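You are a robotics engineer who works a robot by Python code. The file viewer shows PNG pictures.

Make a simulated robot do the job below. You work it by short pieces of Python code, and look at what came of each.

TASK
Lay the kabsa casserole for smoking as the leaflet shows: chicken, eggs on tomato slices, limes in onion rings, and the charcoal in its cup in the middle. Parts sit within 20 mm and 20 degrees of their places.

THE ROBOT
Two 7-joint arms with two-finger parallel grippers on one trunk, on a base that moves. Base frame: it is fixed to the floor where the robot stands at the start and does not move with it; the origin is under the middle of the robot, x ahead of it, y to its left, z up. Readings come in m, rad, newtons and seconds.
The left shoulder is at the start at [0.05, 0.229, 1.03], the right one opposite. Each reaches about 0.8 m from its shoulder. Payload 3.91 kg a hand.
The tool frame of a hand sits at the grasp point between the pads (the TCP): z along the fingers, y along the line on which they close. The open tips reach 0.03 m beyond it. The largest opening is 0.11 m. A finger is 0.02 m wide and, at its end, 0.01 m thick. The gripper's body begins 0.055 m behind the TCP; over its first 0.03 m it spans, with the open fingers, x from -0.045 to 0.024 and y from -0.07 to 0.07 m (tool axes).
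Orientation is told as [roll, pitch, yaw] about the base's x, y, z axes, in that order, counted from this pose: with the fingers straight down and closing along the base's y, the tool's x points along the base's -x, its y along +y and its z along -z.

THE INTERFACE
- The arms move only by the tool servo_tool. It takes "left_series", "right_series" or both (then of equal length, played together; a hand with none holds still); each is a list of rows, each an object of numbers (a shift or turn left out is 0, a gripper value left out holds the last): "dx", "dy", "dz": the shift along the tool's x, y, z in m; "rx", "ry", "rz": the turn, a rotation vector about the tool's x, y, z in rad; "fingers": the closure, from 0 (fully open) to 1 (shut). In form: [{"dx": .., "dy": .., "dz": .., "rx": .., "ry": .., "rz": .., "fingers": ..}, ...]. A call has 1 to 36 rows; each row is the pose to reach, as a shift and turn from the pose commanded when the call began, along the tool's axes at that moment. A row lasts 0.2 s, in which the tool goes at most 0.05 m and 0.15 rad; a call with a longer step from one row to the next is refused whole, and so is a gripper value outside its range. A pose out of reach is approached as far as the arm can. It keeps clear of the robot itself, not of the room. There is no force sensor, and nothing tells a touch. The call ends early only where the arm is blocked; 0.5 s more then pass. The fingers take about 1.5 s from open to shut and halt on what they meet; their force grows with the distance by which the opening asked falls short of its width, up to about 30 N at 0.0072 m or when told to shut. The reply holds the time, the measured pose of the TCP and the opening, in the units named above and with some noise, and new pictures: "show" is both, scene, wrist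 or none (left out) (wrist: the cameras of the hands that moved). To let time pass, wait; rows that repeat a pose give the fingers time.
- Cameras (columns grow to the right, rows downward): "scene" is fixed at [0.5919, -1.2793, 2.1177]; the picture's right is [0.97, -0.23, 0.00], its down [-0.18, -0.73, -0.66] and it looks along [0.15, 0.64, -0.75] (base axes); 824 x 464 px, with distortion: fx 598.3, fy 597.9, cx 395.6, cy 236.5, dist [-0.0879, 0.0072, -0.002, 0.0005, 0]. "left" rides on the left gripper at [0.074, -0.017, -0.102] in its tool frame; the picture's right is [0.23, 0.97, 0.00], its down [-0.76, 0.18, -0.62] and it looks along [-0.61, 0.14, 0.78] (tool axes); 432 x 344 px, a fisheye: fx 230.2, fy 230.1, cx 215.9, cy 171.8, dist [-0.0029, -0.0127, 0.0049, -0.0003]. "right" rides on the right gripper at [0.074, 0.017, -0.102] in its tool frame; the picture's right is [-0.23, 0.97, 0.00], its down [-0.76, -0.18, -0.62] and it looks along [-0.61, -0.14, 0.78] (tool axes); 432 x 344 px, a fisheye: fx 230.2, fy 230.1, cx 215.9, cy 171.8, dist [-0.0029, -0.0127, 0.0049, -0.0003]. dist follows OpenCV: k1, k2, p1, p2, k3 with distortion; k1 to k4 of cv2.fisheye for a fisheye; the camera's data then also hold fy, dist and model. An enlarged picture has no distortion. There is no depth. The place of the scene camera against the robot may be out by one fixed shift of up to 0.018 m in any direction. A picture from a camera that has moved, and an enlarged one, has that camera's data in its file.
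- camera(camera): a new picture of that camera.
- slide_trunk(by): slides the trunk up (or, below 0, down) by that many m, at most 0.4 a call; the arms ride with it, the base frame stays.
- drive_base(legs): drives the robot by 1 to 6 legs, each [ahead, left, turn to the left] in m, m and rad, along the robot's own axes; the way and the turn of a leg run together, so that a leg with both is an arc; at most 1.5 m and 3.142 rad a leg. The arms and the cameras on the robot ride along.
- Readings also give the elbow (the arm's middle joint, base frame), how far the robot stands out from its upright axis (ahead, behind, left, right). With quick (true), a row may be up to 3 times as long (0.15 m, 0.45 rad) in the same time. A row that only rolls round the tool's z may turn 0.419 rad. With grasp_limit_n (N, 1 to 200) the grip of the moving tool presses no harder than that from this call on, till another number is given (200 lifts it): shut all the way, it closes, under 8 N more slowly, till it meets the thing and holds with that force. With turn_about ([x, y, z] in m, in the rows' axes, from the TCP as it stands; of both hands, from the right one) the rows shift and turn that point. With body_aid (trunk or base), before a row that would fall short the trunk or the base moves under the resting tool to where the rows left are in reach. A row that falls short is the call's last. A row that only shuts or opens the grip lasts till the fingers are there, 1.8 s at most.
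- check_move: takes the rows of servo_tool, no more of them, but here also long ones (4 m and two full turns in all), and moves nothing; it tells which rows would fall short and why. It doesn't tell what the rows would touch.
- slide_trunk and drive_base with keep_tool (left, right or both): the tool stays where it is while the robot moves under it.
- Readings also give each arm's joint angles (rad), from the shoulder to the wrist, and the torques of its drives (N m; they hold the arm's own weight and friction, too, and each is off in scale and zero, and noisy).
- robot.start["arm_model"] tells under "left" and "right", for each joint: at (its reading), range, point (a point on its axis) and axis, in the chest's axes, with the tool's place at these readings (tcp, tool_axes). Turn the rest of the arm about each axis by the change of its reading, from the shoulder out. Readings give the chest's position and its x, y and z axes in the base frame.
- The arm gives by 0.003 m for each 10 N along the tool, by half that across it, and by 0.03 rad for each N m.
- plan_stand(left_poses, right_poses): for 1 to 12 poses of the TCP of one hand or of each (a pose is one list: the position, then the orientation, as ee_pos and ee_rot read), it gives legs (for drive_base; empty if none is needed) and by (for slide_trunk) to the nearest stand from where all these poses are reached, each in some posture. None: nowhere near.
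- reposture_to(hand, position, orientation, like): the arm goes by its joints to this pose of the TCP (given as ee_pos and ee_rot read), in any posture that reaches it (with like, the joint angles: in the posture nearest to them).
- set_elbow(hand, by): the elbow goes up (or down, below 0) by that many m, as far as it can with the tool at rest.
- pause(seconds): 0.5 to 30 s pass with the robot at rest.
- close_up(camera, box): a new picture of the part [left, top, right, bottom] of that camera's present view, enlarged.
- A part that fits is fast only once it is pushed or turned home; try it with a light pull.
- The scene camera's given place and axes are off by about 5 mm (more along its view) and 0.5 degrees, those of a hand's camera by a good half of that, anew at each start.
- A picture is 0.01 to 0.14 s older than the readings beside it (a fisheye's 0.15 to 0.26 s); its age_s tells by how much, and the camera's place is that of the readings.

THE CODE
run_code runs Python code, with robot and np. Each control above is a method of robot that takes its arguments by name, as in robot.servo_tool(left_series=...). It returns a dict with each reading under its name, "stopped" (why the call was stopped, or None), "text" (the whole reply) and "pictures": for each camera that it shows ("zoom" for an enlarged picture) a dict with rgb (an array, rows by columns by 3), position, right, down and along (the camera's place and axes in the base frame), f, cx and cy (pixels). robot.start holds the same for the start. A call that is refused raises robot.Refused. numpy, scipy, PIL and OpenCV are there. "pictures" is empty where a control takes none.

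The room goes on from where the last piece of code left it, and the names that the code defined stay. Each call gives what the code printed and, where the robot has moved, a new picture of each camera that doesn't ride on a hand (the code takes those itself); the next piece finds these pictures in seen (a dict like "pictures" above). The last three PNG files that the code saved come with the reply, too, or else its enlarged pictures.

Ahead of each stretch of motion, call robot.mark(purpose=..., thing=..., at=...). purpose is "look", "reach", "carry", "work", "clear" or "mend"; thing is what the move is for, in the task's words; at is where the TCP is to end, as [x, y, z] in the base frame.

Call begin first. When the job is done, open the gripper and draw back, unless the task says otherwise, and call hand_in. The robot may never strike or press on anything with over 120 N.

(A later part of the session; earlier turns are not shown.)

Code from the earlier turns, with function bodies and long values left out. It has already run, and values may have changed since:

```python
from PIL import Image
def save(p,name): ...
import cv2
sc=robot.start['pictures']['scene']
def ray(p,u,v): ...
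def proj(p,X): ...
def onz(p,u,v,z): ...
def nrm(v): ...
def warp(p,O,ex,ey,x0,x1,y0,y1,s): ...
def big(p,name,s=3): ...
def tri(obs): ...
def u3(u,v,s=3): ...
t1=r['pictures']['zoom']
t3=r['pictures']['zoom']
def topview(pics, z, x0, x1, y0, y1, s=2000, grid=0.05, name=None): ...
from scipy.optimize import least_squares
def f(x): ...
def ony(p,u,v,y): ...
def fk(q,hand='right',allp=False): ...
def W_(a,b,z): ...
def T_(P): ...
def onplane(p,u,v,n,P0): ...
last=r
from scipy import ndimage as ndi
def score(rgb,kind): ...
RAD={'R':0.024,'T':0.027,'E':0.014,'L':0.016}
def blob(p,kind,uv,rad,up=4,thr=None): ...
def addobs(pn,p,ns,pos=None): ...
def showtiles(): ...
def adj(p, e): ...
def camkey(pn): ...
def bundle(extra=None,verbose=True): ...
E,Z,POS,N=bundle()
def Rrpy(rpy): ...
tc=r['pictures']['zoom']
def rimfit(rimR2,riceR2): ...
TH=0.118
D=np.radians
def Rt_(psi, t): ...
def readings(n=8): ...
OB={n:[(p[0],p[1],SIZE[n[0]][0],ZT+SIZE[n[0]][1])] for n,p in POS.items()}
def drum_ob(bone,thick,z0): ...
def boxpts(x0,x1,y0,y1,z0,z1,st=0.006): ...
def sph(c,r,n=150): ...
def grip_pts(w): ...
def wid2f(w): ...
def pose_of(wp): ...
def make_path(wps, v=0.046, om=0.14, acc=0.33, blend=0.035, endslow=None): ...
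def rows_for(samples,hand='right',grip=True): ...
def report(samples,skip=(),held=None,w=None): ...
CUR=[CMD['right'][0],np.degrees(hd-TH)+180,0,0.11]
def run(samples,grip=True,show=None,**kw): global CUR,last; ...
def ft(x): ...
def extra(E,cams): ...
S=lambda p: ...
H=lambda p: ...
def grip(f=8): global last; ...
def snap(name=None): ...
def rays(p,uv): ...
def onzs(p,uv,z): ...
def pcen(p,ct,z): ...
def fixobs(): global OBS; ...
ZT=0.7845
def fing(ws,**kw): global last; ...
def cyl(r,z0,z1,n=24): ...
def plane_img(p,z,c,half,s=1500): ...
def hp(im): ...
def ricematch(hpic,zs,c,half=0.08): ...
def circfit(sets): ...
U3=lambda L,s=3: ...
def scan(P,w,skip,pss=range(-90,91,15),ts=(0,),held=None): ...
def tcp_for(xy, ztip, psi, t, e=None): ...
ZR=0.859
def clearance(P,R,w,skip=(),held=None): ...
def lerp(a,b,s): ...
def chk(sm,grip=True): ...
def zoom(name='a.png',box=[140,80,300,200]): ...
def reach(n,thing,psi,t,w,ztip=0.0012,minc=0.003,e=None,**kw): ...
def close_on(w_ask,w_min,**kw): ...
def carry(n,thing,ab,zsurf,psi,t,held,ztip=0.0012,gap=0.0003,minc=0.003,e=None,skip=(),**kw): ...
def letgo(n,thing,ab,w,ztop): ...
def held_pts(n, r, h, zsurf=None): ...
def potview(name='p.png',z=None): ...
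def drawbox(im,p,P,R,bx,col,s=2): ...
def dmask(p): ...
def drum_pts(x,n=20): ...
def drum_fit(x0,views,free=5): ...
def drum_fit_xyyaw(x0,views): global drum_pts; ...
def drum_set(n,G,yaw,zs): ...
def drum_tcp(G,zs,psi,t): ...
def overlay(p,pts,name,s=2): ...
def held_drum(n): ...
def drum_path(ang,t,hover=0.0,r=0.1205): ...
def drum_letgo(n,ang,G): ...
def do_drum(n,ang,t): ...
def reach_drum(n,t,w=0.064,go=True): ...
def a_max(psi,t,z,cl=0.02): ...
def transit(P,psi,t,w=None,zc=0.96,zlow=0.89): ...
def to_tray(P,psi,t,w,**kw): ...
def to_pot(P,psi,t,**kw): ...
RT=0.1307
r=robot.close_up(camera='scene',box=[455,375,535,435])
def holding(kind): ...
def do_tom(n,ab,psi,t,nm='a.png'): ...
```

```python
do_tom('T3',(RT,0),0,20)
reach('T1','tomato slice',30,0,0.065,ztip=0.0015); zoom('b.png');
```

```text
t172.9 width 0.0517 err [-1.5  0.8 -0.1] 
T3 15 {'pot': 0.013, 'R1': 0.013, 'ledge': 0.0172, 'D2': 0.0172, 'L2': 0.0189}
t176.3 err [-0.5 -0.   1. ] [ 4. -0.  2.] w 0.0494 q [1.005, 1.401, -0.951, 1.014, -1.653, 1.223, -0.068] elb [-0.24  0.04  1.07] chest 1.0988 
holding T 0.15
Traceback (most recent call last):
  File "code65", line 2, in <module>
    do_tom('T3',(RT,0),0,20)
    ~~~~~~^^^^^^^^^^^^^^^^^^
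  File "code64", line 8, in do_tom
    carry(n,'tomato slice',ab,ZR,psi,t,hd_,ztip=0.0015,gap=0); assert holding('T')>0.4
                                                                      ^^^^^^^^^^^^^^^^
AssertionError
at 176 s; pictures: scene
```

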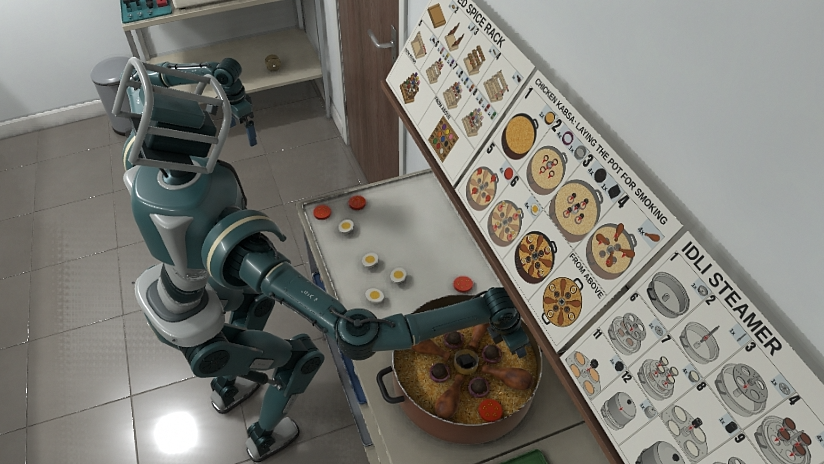

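```python
r=robot.close_up(camera='scene',box=[430,255,510,312]); u5=r['pictures']['zoom']; save(u5,'a.png')
def locate(n,p_,adjf,z,up=1,thr=None,X=None):
    X=POS[n] if X is None else X; q=adjf(p_); uv=proj(q,X)[0]; rad=RAD[n[0]]*p_['f']/np.linalg.norm(X-p_['position'])
    b=blob(p_,n[0],uv,rad,up=up,thr=thr); return pcen(q,b['ct'],z)
c,P_=locate('T3',u5,S,POS['T3'][2]); print(c.round(4),POS['T3'].round(4),np.round(cv2.minAreaRect((P_[:,:2]*1000).astype(np.float32))[1],1))
c0,P_=locate('T3',t3,S,POS['T3'][2]); print(c0.round(4),np.round(cv2.minAreaRect((P_[:,:2]*1000).astype(np.float32))[1],1))
T3new=POS['T3']+(c-c0)
h=snap('h.png')
```

```text
[ 1.0106 -0.3682  0.7884] [ 1.0115 -0.3658  0.7884] [55.4 53.9]
[ 1.0115 -0.3659  0.7884] [59.2 53.2]
at 176 s; pictures: a.png, h.png
```

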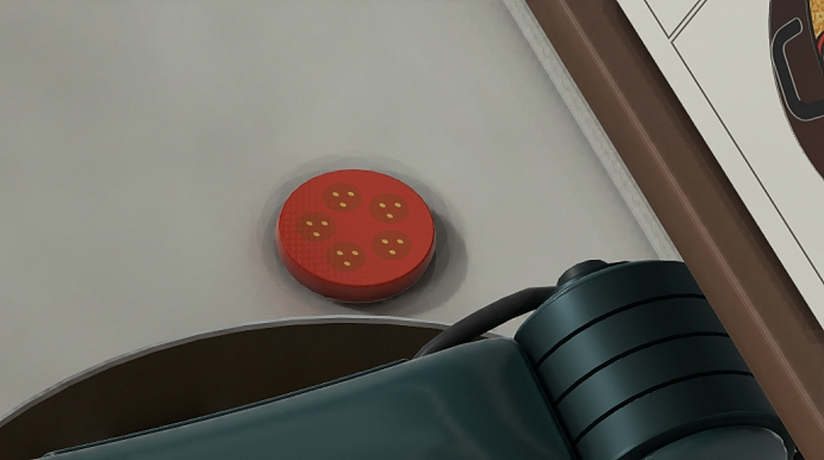

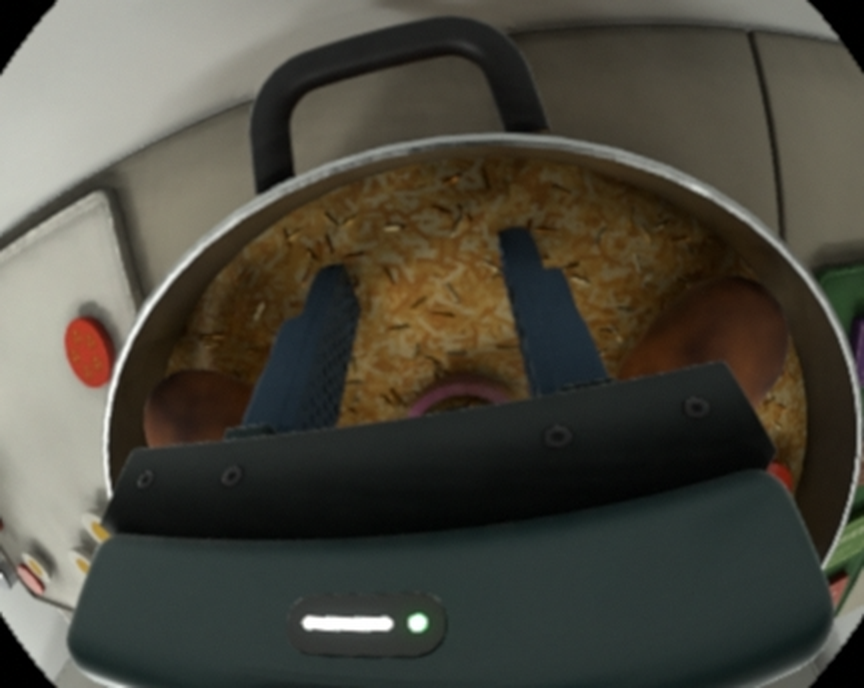

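```python
r=robot.close_up(camera='scene',box=[465,390,520,430]); u6=r['pictures']['zoom']
r=robot.close_up(camera='scene',box=[435,264,490,304]); u7=r['pictures']['zoom']
A,_,_=plane_img(S(u6),ZR+0.0065,W_(0,-RT,0)[:2],0.04,6000)
B,_,_=plane_img(S(u7),0.792,T3new[:2],0.04,6000)
C_,_,_=plane_img(S(tc),0.792,T3new[:2],0.04,6000)
for im in (A,B,C_): cv2.circle(im,(240,240),159,(0,255,255),1)
Image.fromarray(np.hstack([A,B,C_])).save('a.png')
```

```text
at 176 s; pictures: a.png
```

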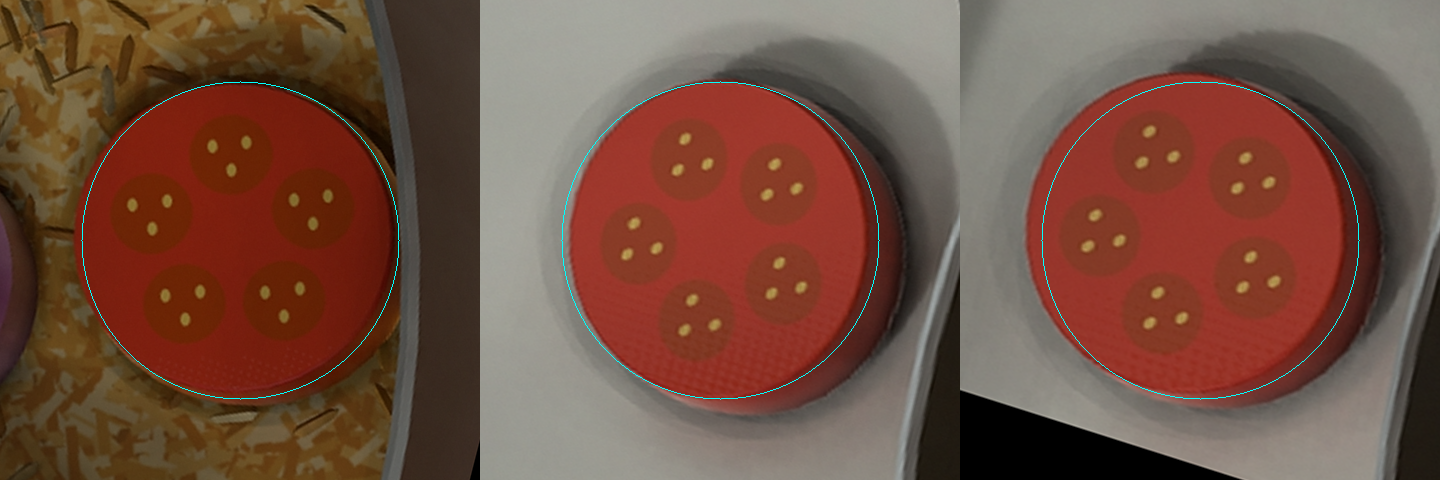

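```python
POS['T3']=np.array([T3new[0],T3new[1]+0.0002,T3new[2]]); OB['T3']=[(T3new[0],T3new[1],0.0265,ZT+0.009)]
P=tcp_for(POS['T3'],ZT+0.0007,-92,7,e=0.007); g=T_(P); c=T_(CUR[0])
sm=make_path([tuple(CUR),(W_(c[0],c[1],0.94),0,20,CUR[3],0.02),(W_(0.045,0.04,0.958),-10,20,0.055,0.03),(W_(0.0,0.24,0.955),-55,16,0.065,0.04),(W_(g[0]-0.01,g[1]+0.008,0.90),-92,7,0.065,0.03),(P,-92,7,0.065)],endslow=0.16)
rep=report(sm); print(len(sm),rep); chk(sm); assert min(rep.values())>0.003
robot.mark(purpose='mend',thing='tomato slice',at=[float(x) for x in P]); run(sm); zoom('a.png');
```

```text
18 {'T3': 0.0051, 'D2': 0.0123, 'ledge': 0.0193, 'pot': 0.022, 'D1': 0.0252}
t180.3 err [-0.2  0.8 -1.6] [ 1. -2.  2.] w 0.0652 q [1.093, 0.885, -1.044, 1.129, -2.002, 1.632, 2.119] elb [-0.15  0.15  1.01] chest 1.0971
at 180 s; pictures: scene, a.png
```

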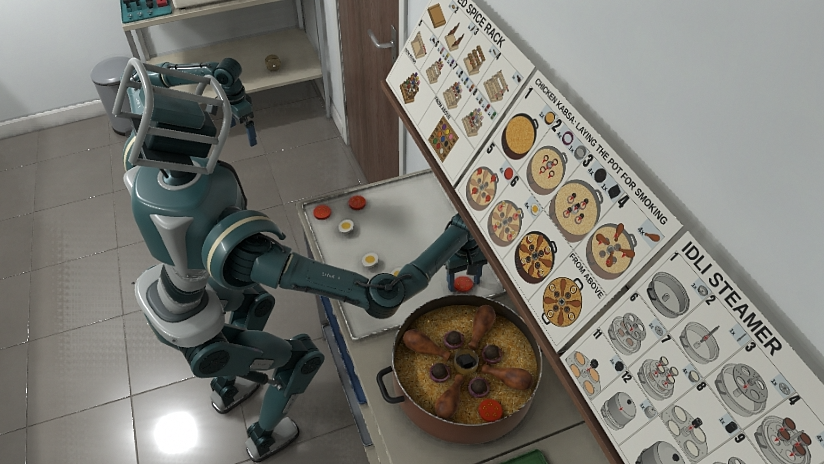

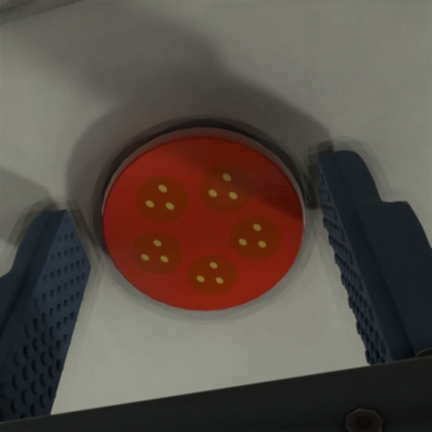

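```python
hT=held_pts('T3',0.0265,0.009)
fing([0.058,0.054,0.051,0.0475],grasp_limit_n=2.5); zoom('a.png');
```

```text
t181.7 width 0.0528 err [-0.3  0.8 -1.9]
at 182 s; pictures: scene, a.png
```

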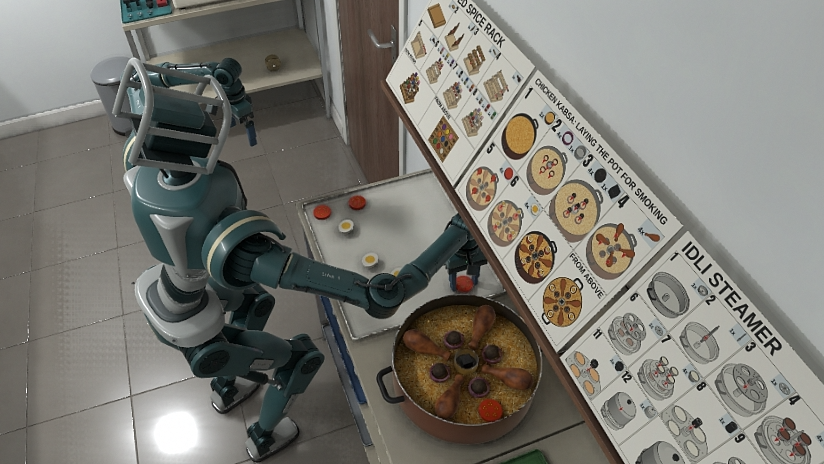

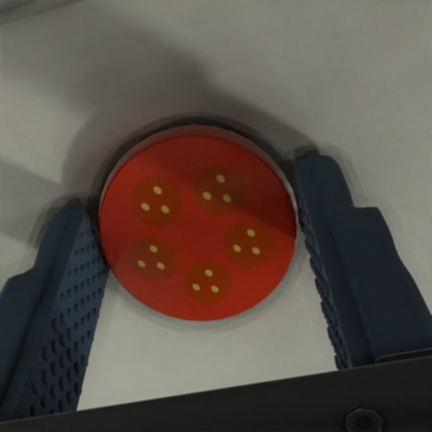

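```python
Pp=tcp_for(W_(RT,0,0),ZR+0.0007,0,7,e=0.007); g=T_(Pp); c=T_(CUR[0]); w=CUR[3]
robot.mark(purpose='carry',thing='tomato slice',at=[float(x) for x in Pp])
run(make_path([tuple(CUR),(W_(c[0],c[1],0.85),-92,7,w)],endslow=0.4),grip=False)
zoom('a.png'); assert holding('T')>0.4 and last['right_width']>0.0485
sm=make_path([tuple(CUR),(W_(c[0]-0.005,c[1],0.91),-88,7,w,0.03),(W_(-0.015,0.235,0.958),-45,7,w,0.035),(W_(-0.005,0.04,0.958),-5,7,w,0.035),(W_(g[0],g[1],0.932),0,7,w,0.02),(Pp,0,7,w)],endslow=0.16)
rep=report(sm,skip=['T3'],held=hT,w=0.053); print(len(sm),rep); chk(sm,False)
```

```text
t183.0 err [0.2 0.7 0.2] [ 2. -4.  5.] w 0.0484 q [1.145, 0.904, -1.03, 1.164, -1.991, 1.705, 2.124] elb [-0.14  0.15  1.02] chest 1.0971 
holding T 0.57
Traceback (most recent call last):
  File "code70", line 5, in <module>
    zoom('a.png'); assert holding('T')>0.4 and last['right_width']>0.0485
                          ^^^^^^^^^^^^^^^^^^^^^^^^^^^^^^^^^^^^^^^^^^^^^^^
AssertionError
at 183 s; pictures: scene, a.png
```

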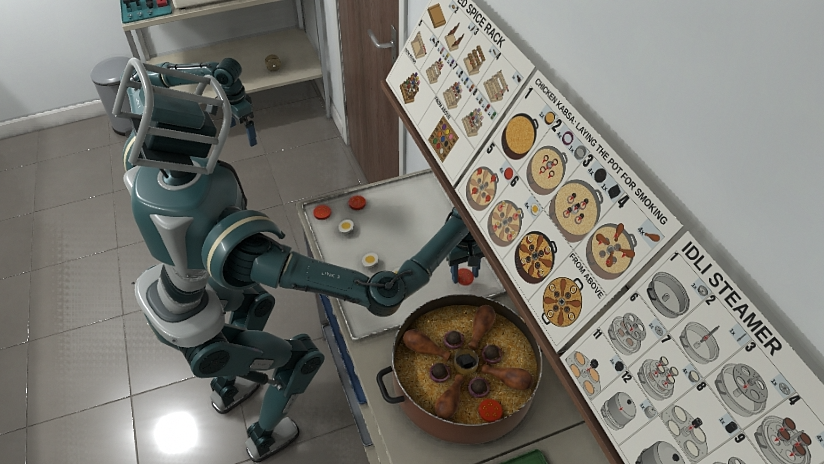

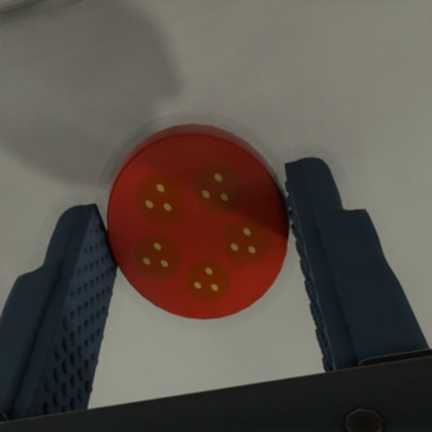

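```python
sm=make_path([tuple(CUR),(W_(c[0]-0.005,c[1],0.91),-88,7,w,0.03),(W_(-0.015,0.235,0.958),-45,7,w,0.035),(W_(-0.005,0.04,0.958),-5,7,w,0.035),(W_(g[0],g[1],0.932),0,7,w,0.02),(Pp,0,7,w)],endslow=0.16)
rep=report(sm,skip=['T3'],held=hT,w=0.050); print(len(sm),rep); chk(sm,False); assert min(rep.values())>0.005
run(sm,grip=False); zoom('a.png'); assert holding('T')>0.4
letgo('T3','tomato slice',(RT,0),0.064,ZR+0.009); zoom('b.png');
```

```text
19 {'D2': 0.0075, 'ledge': 0.0109, 'R1': 0.0129, 'pot': 0.0129, 'L2': 0.0144}
t187.3 err [ 0.2  1.1 -1.2] [-1.  2. -1.] w 0.0486 q [1.297, 1.155, -1.033, 0.609, -1.841, 1.524, -0.23] elb [-0.18  0.09  1.06] chest 1.0908 
holding T 0.56
t187.8 width 0.0644 err [ 0.2  1.2 -1.2]
at 188 s; pictures: scene, a.png, b.png
```

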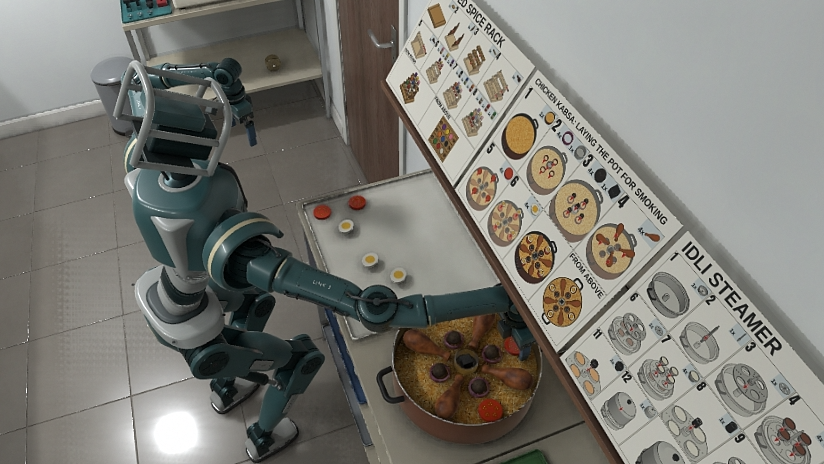

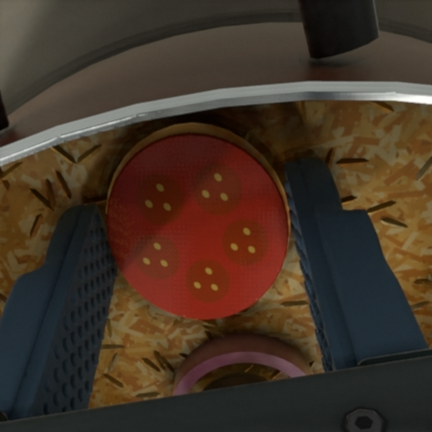

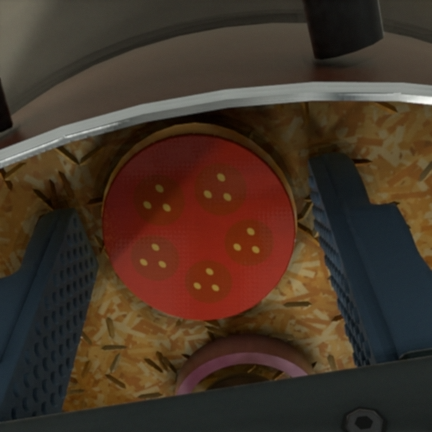

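```python
P=tcp_for(POS['T1'],ZT+0.0008,30,0); g=T_(P); c=T_(CUR[0])
sm=make_path([tuple(CUR),(W_(c[0],c[1],0.937),0,7,CUR[3],0.02),(W_(0.03,0.01,0.945),3,9,0.064,0.03),(W_(-0.035,0.09,0.962),8,6,0.065,0.03),(W_(-0.075,0.25,0.958),15,3,0.065,0.04),(W_(g[0],g[1],0.88),30,0,0.065,0.04),(P,30,0,0.065)],endslow=0.16)
rep=report(sm); print(len(sm),rep); chk(sm); assert min(rep.values())>0.003
robot.mark(purpose='reach',thing='tomato slice',at=[float(x) for x in P]); run(sm); zoom('a.png'); potview();
```

```text
23 {'T3': 0.0057, 'T1': 0.0061, 'tray': 0.0072, 'D2': 0.0099, 'ledge': 0.0161}
t192.8 err [-2.3 -1.  -1. ] [ 3.  2. -0.] w 0.0644 q [1.258, 0.194, -1.489, 1.649, -1.873, 1.609, 1.269] elb [-0.12  0.36  1.  ] chest 1.0927
at 193 s; pictures: scene, a.png, p.png
```

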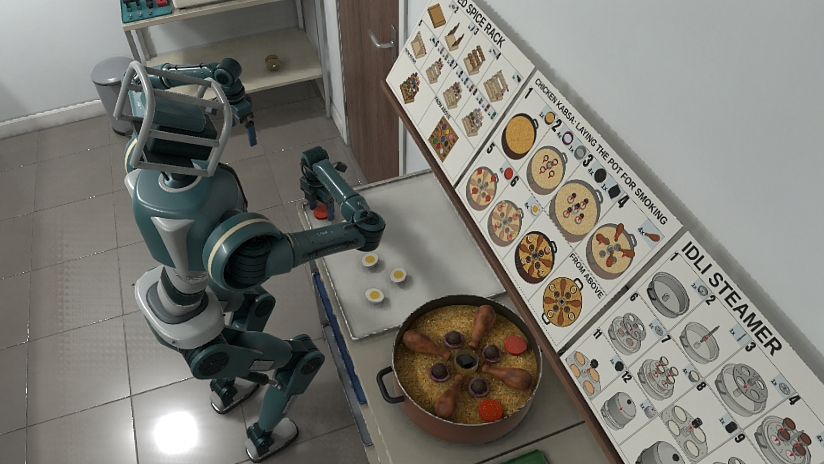

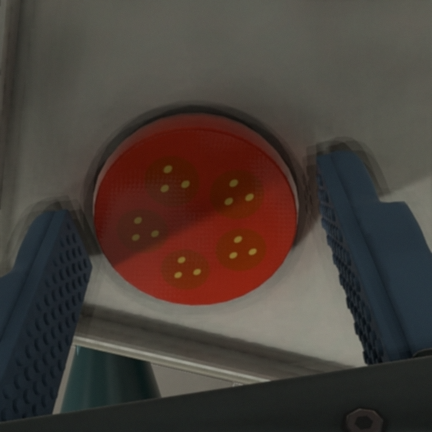

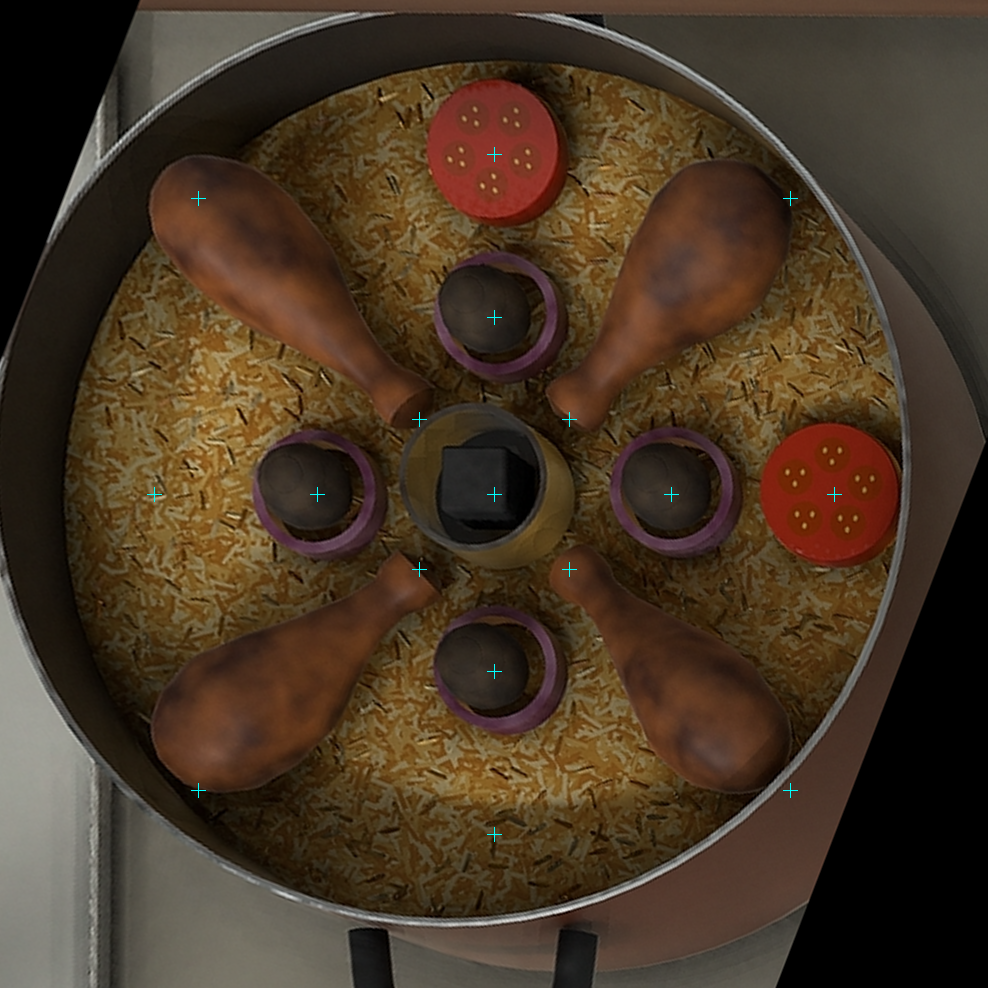

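```python
def do_tom(n,ab,psi,t,nm='a.png'):
    hd_=held_pts(n,0.0265,0.009)
    fing([0.058,0.054,0.051,0.048],grasp_limit_n=2.5)
    carry(n,'tomato slice',ab,ZR,psi,t,hd_,ztip=0.0008,gap=0.0002); assert holding('T')>0.4
    letgo(n,'tomato slice',ab,0.064,ZR+0.009); return zoom(nm)
do_tom('T1',(-RT,0),5,0)
reach('T2','tomato slice',70,0,0.065,ztip=0.0008); zoom('b.png');
```

```text
t194.1 width 0.0518 err [-2.3 -1.  -1.1] 
T1 21 {'R2': 0.0127, 'pot': 0.0128, 'tray': 0.0145, 'L4': 0.0202, 'D3': 0.0222}
t198.8 err [ 0.9 -1.1  0.7] [-1.  2.  1.] w 0.0475 q [1.41, 2.065, -1.541, 1.81, -1.525, 1.447, 0.012] elb [-0.43 -0.01  1.12] chest 1.0967 
holding T 0.16
Traceback (most recent call last):
  File "code73", line 7, in <module>
    do_tom('T1',(-RT,0),5,0)
    ~~~~~~^^^^^^^^^^^^^^^^^^
  File "code73", line 5, in do_tom
    carry(n,'tomato slice',ab,ZR,psi,t,hd_,ztip=0.0008,gap=0.0002); assert holding('T')>0.4
                                                                           ^^^^^^^^^^^^^^^^
AssertionError
at 199 s; pictures: scene
```

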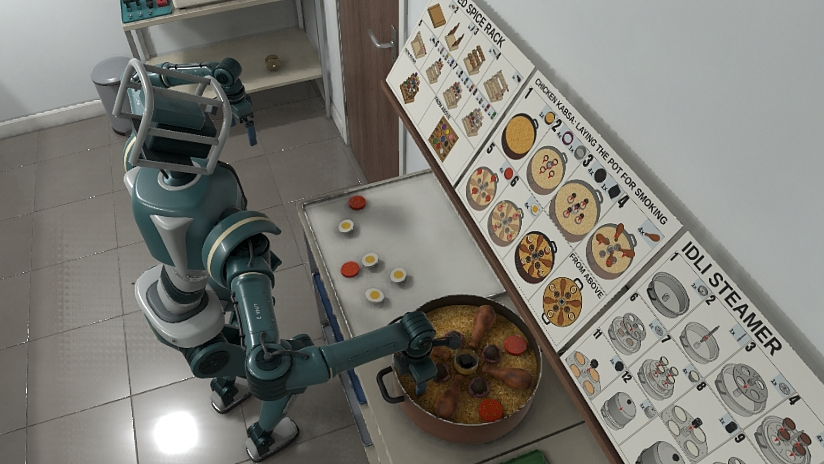

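```python
r=robot.close_up(camera='scene',box=[325,240,420,312]); u8=r['pictures']['zoom']; save(u8,'a.png')
X0=onz(S(sc),350,269,0.7884); print(X0)
c,P_=locate('T1',u8,S,0.7884,X=X0); print(c.round(4),T_(c).round(3))
B,_,_=plane_img(S(u8),0.792,c[:2],0.04,6000); cv2.circle(B,(240,240),159,(0,255,255),1); Image.fromarray(B).save('b.png')
for n in ['E2','E3','E4']:
    e_,_=locate(n,u8,S,POS[n][2]); print(n,((e_-POS[n])*1000).round(1))
T1new=c
```

```text
[ 0.71931839 -0.23891564  0.7884    ]
[ 0.7191 -0.2404  0.7884] [-0.153  0.42   0.788]
E2 [-0.  -0.1  0. ]
E3 [ 0.2 -0.2  0. ]
E4 [-0.  0.  0.]
at 199 s; pictures: a.png, b.png
```

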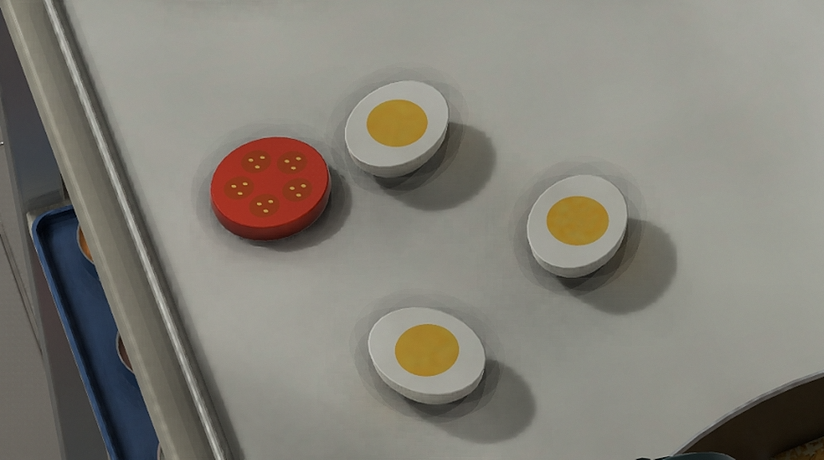

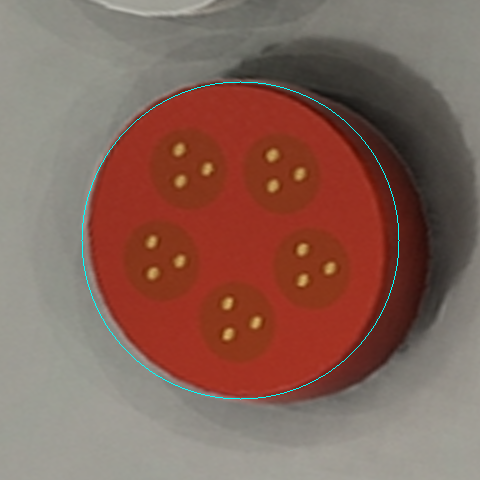

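```python
POS['T1']=T1new; OB['T1']=[(T1new[0],T1new[1],0.0265,ZT+0.009)]
P=tcp_for(POS['T1'],ZT+0.0006,5,0); sm=transit(P,5,0,0.065)
rep=report(sm); print(len(sm),rep); chk(sm); assert min(rep.values())>0.003
robot.mark(purpose='mend',thing='tomato slice',at=[float(x) for x in P]); run(sm); zoom('a.png')
hT=held_pts('T1',0.0265,0.009)
```

```text
16 {'T1': 0.0061, 'pot': 0.0203, 'D3': 0.0234, 'D4': 0.0316, 'R2': 0.0321}
t202.4 err [-1.6  2.   0.3] [-4. -1. -2.] w 0.0645 q [1.154, 1.005, -1.459, 2.264, -1.895, 1.532, 1.522] elb [-0.16  0.13  1.02] chest 1.0957
at 202 s; pictures: scene, a.png
```

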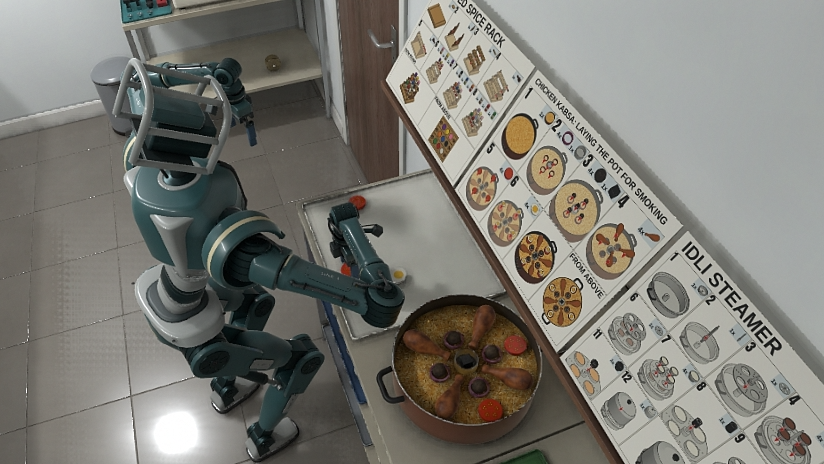

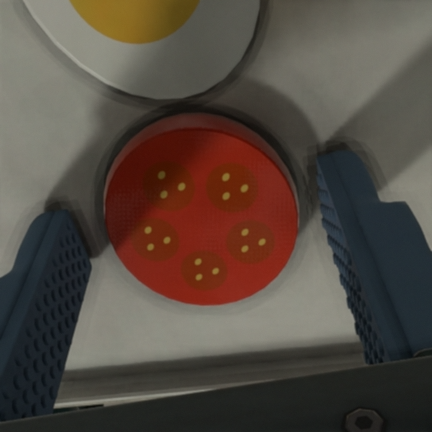

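```python
fing([0.056,0.050,0.044,0.040,0.040,0.040,0.040,0.040],grasp_limit_n=4); zoom('a.png');
```

```text
t205.6 width 0.0453 err [-1.8  1.6  0.3]
at 206 s; pictures: scene, a.png
```

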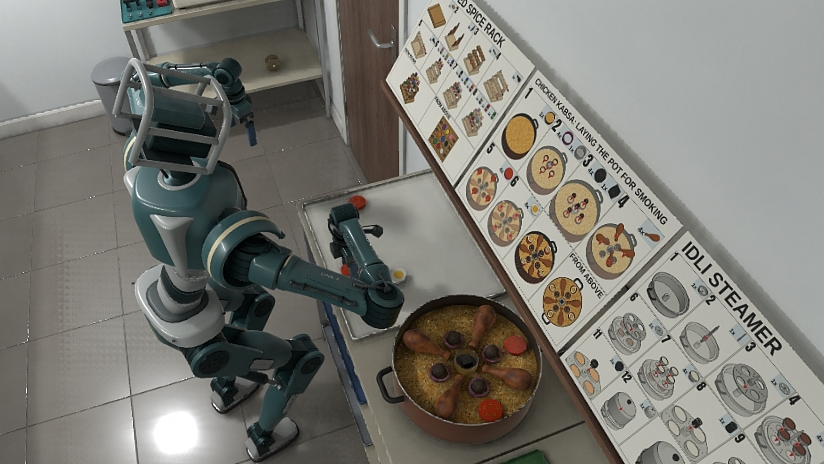

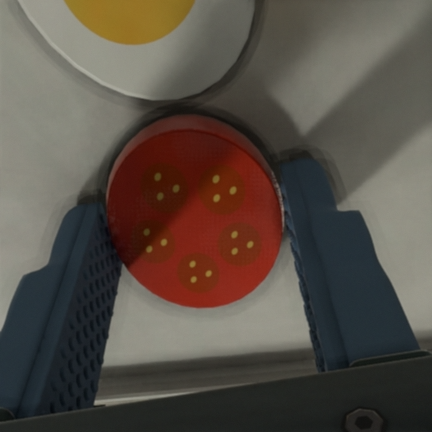

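```python
Pp=tcp_for(W_(-RT,0,0),ZR+0.0008,3,0); g=T_(Pp); c=T_(CUR[0]); w=CUR[3]
robot.mark(purpose='carry',thing='tomato slice',at=[float(x) for x in Pp])
run(make_path([tuple(CUR),(W_(c[0],c[1],0.85),5,0,w)],endslow=0.4),grip=False)
zoom('a.png'); holding('T')
```

```text
t206.6 err [0.7 0.5 0.8] [ 4. -4. -2.] w 0.0459 q [1.213, 1.023, -1.398, 2.297, -1.801, 1.59, 1.525] elb [-0.16  0.12  1.04] chest 1.0957 
holding T 0.54
at 207 s; pictures: scene, a.png
```

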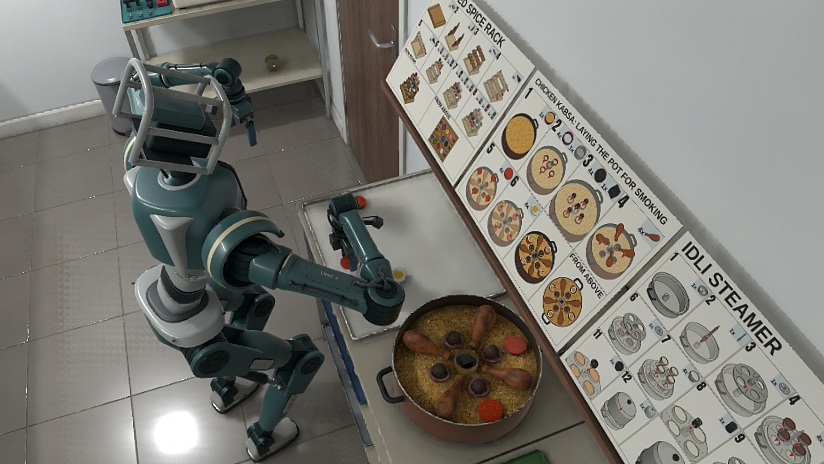

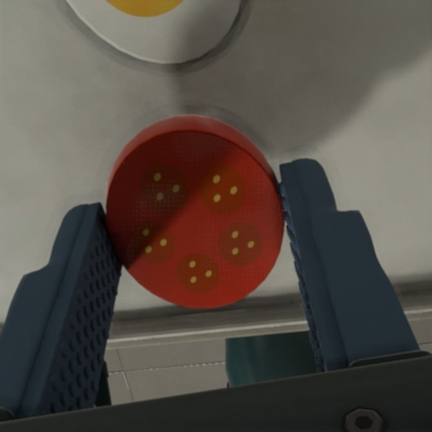

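```python
sm=make_path([tuple(CUR),(W_(c[0],c[1],0.895),5,0,w,0.04),(W_(-0.13,0.19,0.958),4,0,w,0.04),(W_(g[0],g[1],0.958),3,0,w,0.025),(Pp,3,0,w)],endslow=0.16)
rep=report(sm,skip=['T1'],held=hT,w=0.047); print(len(sm),rep); chk(sm,False); assert min(rep.values())>0.005
run(sm,grip=False); zoom('a.png'); assert holding('T')>0.4
robot.mark(purpose='clear',thing='tomato slice',at=[float(CUR[0][0]),float(CUR[0][1]),0.96])
fing([0.049,0.054,0.060,0.065]); q=W_(-RT,0,0); OB['T1']=[(q[0],q[1],0.0265,ZR+0.009)]; zoom('b.png');
```

```text
15 {'pot': 0.0129, 'R2': 0.013, 'D3': 0.0204, 'L4': 0.0205, 'E2': 0.0256}
t210.1 err [1.1 0.4 0.9] [1. 4. 1.] w 0.0459 q [1.395, 2.065, -1.538, 1.808, -1.515, 1.436, 0.044] elb [-0.43 -0.01  1.12] chest 1.0954 
holding T 0.43
t211.2 width 0.0648 err [1.1 0.4 0.6]
at 211 s; pictures: scene, a.png, b.png
```

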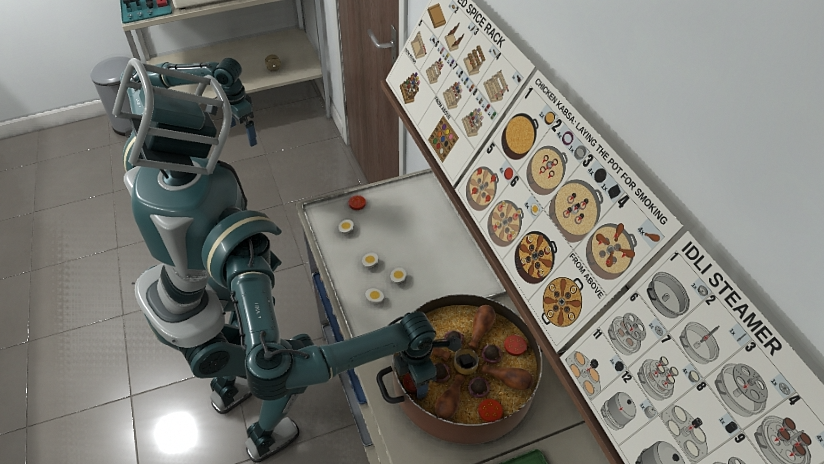

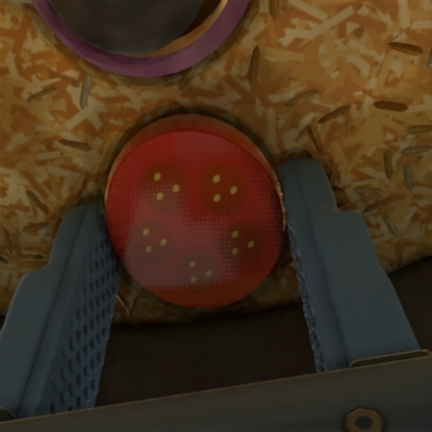

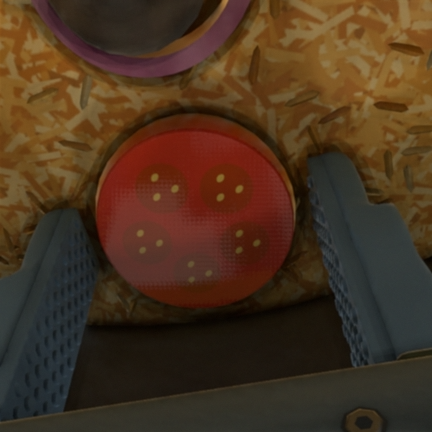

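```python
reach('T2','tomato slice',65,0,0.065,ztip=0.0006); zoom('a.png'); potview()
hT=held_pts('T2',0.0265,0.009)
Pp=tcp_for(W_(0,RT,0),ZR+0.0008,87,0); sm=transit(Pp,87,0); print(len(sm),report(sm,skip=['T2'],held=hT,w=0.047)); chk(sm,False)
```

```text
T2 21 {'T2': 0.0061, 'T1': 0.0061, 'pot': 0.0186, 'tray': 0.022, 'D3': 0.023}
t215.8 err [-0.9 -0.2  0.3] [1. 1. 0.] w 0.0648 q [1.319, 0.182, -1.478, 1.26, -1.819, 1.539, 0.291] elb [-0.11  0.37  1.02] chest 1.0953 
18 {'pot': 0.0113, 'R4': 0.0127, 'ledge': 0.0188, 'L1': 0.0202, 'tray': 0.0258}
at 216 s; pictures: scene, a.png, p.png
```

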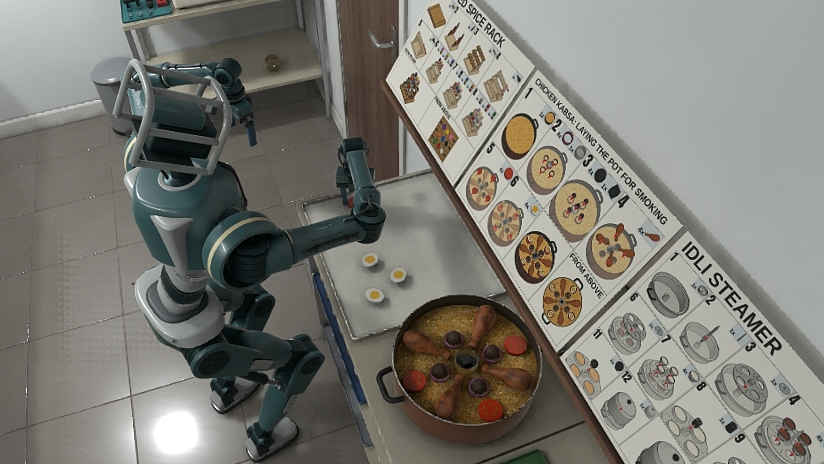

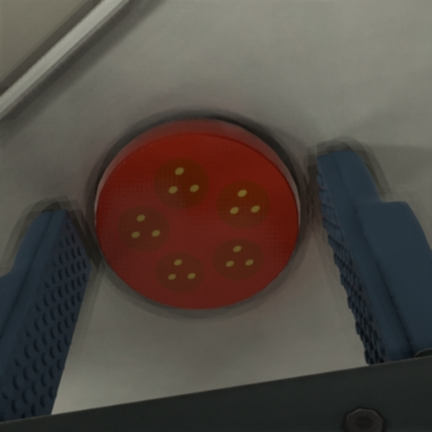

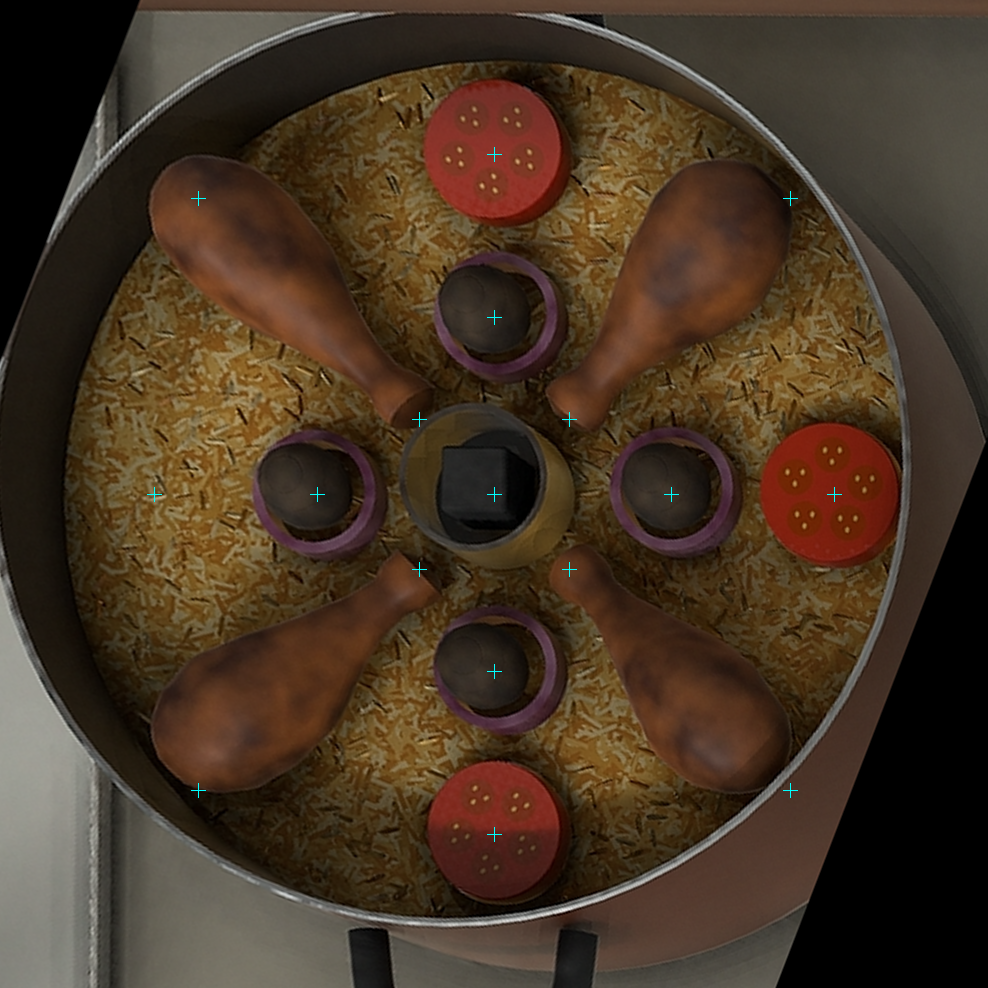

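```python
w=fing([0.056,0.050,0.044,0.040,0.040,0.040,0.040,0.040],grasp_limit_n=4); assert 0.043<w<0.05
carry('T2','tomato slice',(0,RT),ZR,87,0,hT,ztip=0.0006,gap=0.0002); zoom('a.png'); assert last['right_width']>0.043
robot.mark(purpose='clear',thing='tomato slice',at=[float(CUR[0][0]),float(CUR[0][1]),0.96])
fing([0.049,0.054,0.060,0.065]); q=W_(0,RT,0); OB['T2']=[(q[0],q[1],0.0265,ZR+0.009)]; zoom('b.png')
# the eggs' long axes, from the first scene enlargements
EG={}
ims=[]
for n,p_ in [('E1',t1),('E2',t3),('E3',t3),('E4',t3)]:
    im,_,_=plane_img(S(p_),POS[n][2],POS[n][:2],0.036,5000); g_=cv2.GaussianBlur(im.astype(np.float32).mean(2),(0,0),1.5)
    pts=[]
    for a_ in np.linspace(0,2*np.pi,90,endpoint=False):
        rr=np.arange(90,145,0.5); v=ndi.map_coordinates(g_,[180-rr*np.cos(a_),180-rr*np.sin(a_)],order=1); dv=np.abs(np.diff(v)); k=np.argmax(dv>max(0.55*dv.max(),0.5))
        while k+1<len(dv) and dv[k+1]>dv[k]: k+=1
        pts.append((a_,rr[k]/5000))
    pts=np.array(pts)
    f=lambda x:pts[:,1]-x[0]*x[1]/np.hypot(x[1]*np.cos(pts[:,0]-x[2]),x[0]*np.sin(pts[:,0]-x[2]))-x[3]*np.cos(pts[:,0])-x[4]*np.sin(pts[:,0])
    s=min([least_squares(f,[0.026,0.021,a0,0,0],loss='cauchy',f_scale=0.0004,x_scale=[.001,.001,.05,.001,.001]) for a0 in (-0.8,0.8)],key=lambda s:s.cost)
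    EG[n]=(np.degrees(s.x[2]-TH)+90)%180-90; print(n,s.x.round(4),round(EG[n],1),T_(POS[n]).round(3))
    cv2.ellipse(im,((180-s.x[4]*5000,180-s.x[3]*5000),(s.x[1]*1e4,s.x[0]*1e4),-np.degrees(s.x[2])),(0,255,255),1); ims.append(im)
Image.fromarray(np.hstack(ims)).save('c.png')
```

```text
t219.0 width 0.0457 err [-0.8  0.9 -0.2] 
T2 18 {'pot': 0.0113, 'R4': 0.0127, 'ledge': 0.0188, 'L1': 0.0202, 'tray': 0.0273}
t223.1 err [0.1 0.4 1. ] [-1.  1. -2.] w 0.0457 q [1.232, 1.56, -1.274, 1.658, -1.576, 1.531, -1.065] elb [-0.28  0.02  1.09] chest 1.0953 
t224.4 width 0.0649 err [0.1 0.4 0.8] 
E1 [ 2.620e-02  2.080e-02  9.108e-01 -1.000e-04 -4.000e-04] 45.4 [-0.115  0.571  0.802]
E2 [ 2.080e-02  2.610e-02 -8.744e-01 -4.000e-04 -2.000e-04] -56.9 [-0.091  0.425  0.802]
E3 [ 2.610e-02  2.080e-02  9.171e-01 -1.000e-04 -4.000e-04] 45.8 [-0.036  0.345  0.802]
E4 [ 2.080e-02  2.600e-02  7.736e-01 -4.000e-04 -2.000e-04] 37.6 [-0.12   0.304  0.802]
at 224 s; pictures: scene, a.png, b.png, c.png
```

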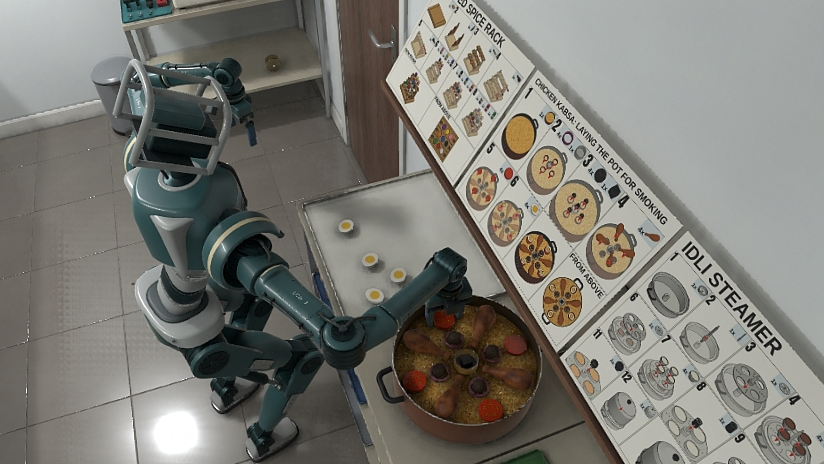

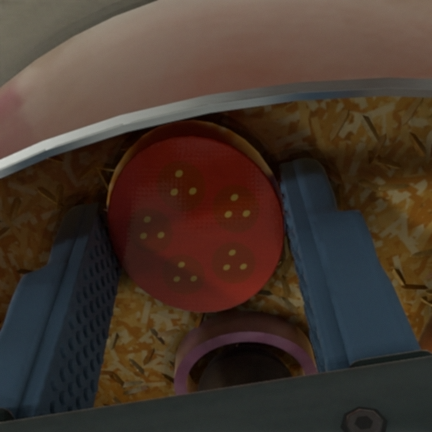

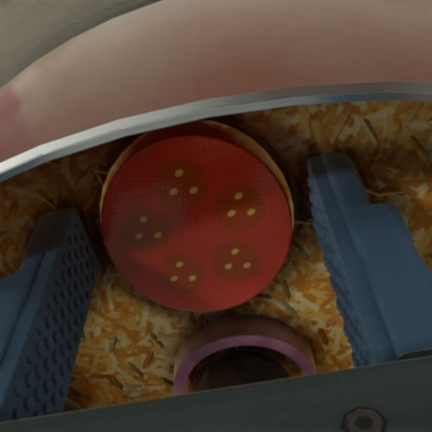

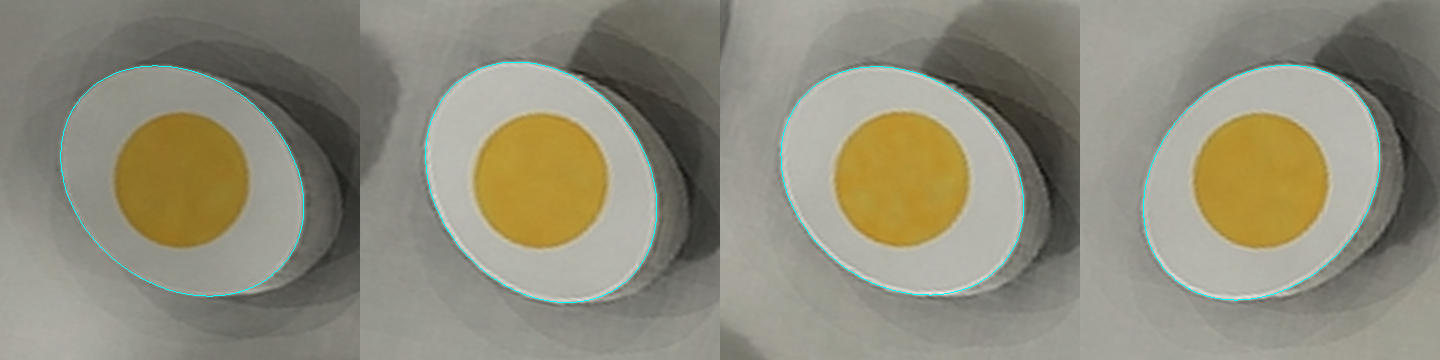

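```python
EG={'E1':45.4,'E2':33.1,'E3':45.8,'E4':-52.4}
def egg_e(t): return float(np.interp(t,[0,20],[0.0095,0.0045]))
for n in EG: OB[n]=[(POS[n][0]+s_*np.cos(D(EG[n])+TH),POS[n][1]+s_*np.sin(D(EG[n])+TH),0.0208,ZT+0.02) for s_ in (-0.0055,0,0.0055)]
reach('E1','half egg',EG['E1'],0,0.056,ztip=0.004,e=egg_e(0)); zoom('a.png'); potview();
```

```text
E1 16 {'T2': 0.0061, 'E1': 0.0072, 'pot': 0.0165, 'ledge': 0.0204, 'D2': 0.0256}
t228.1 err [-1.   1.6 -0.3] [-1. -3.  0.] w 0.0563 q [1.264, 0.496, -1.489, 1.813, -1.848, 1.573, 0.867] elb [-0.11  0.27  1.01] chest 1.0987
at 228 s; pictures: scene, a.png, p.png
```

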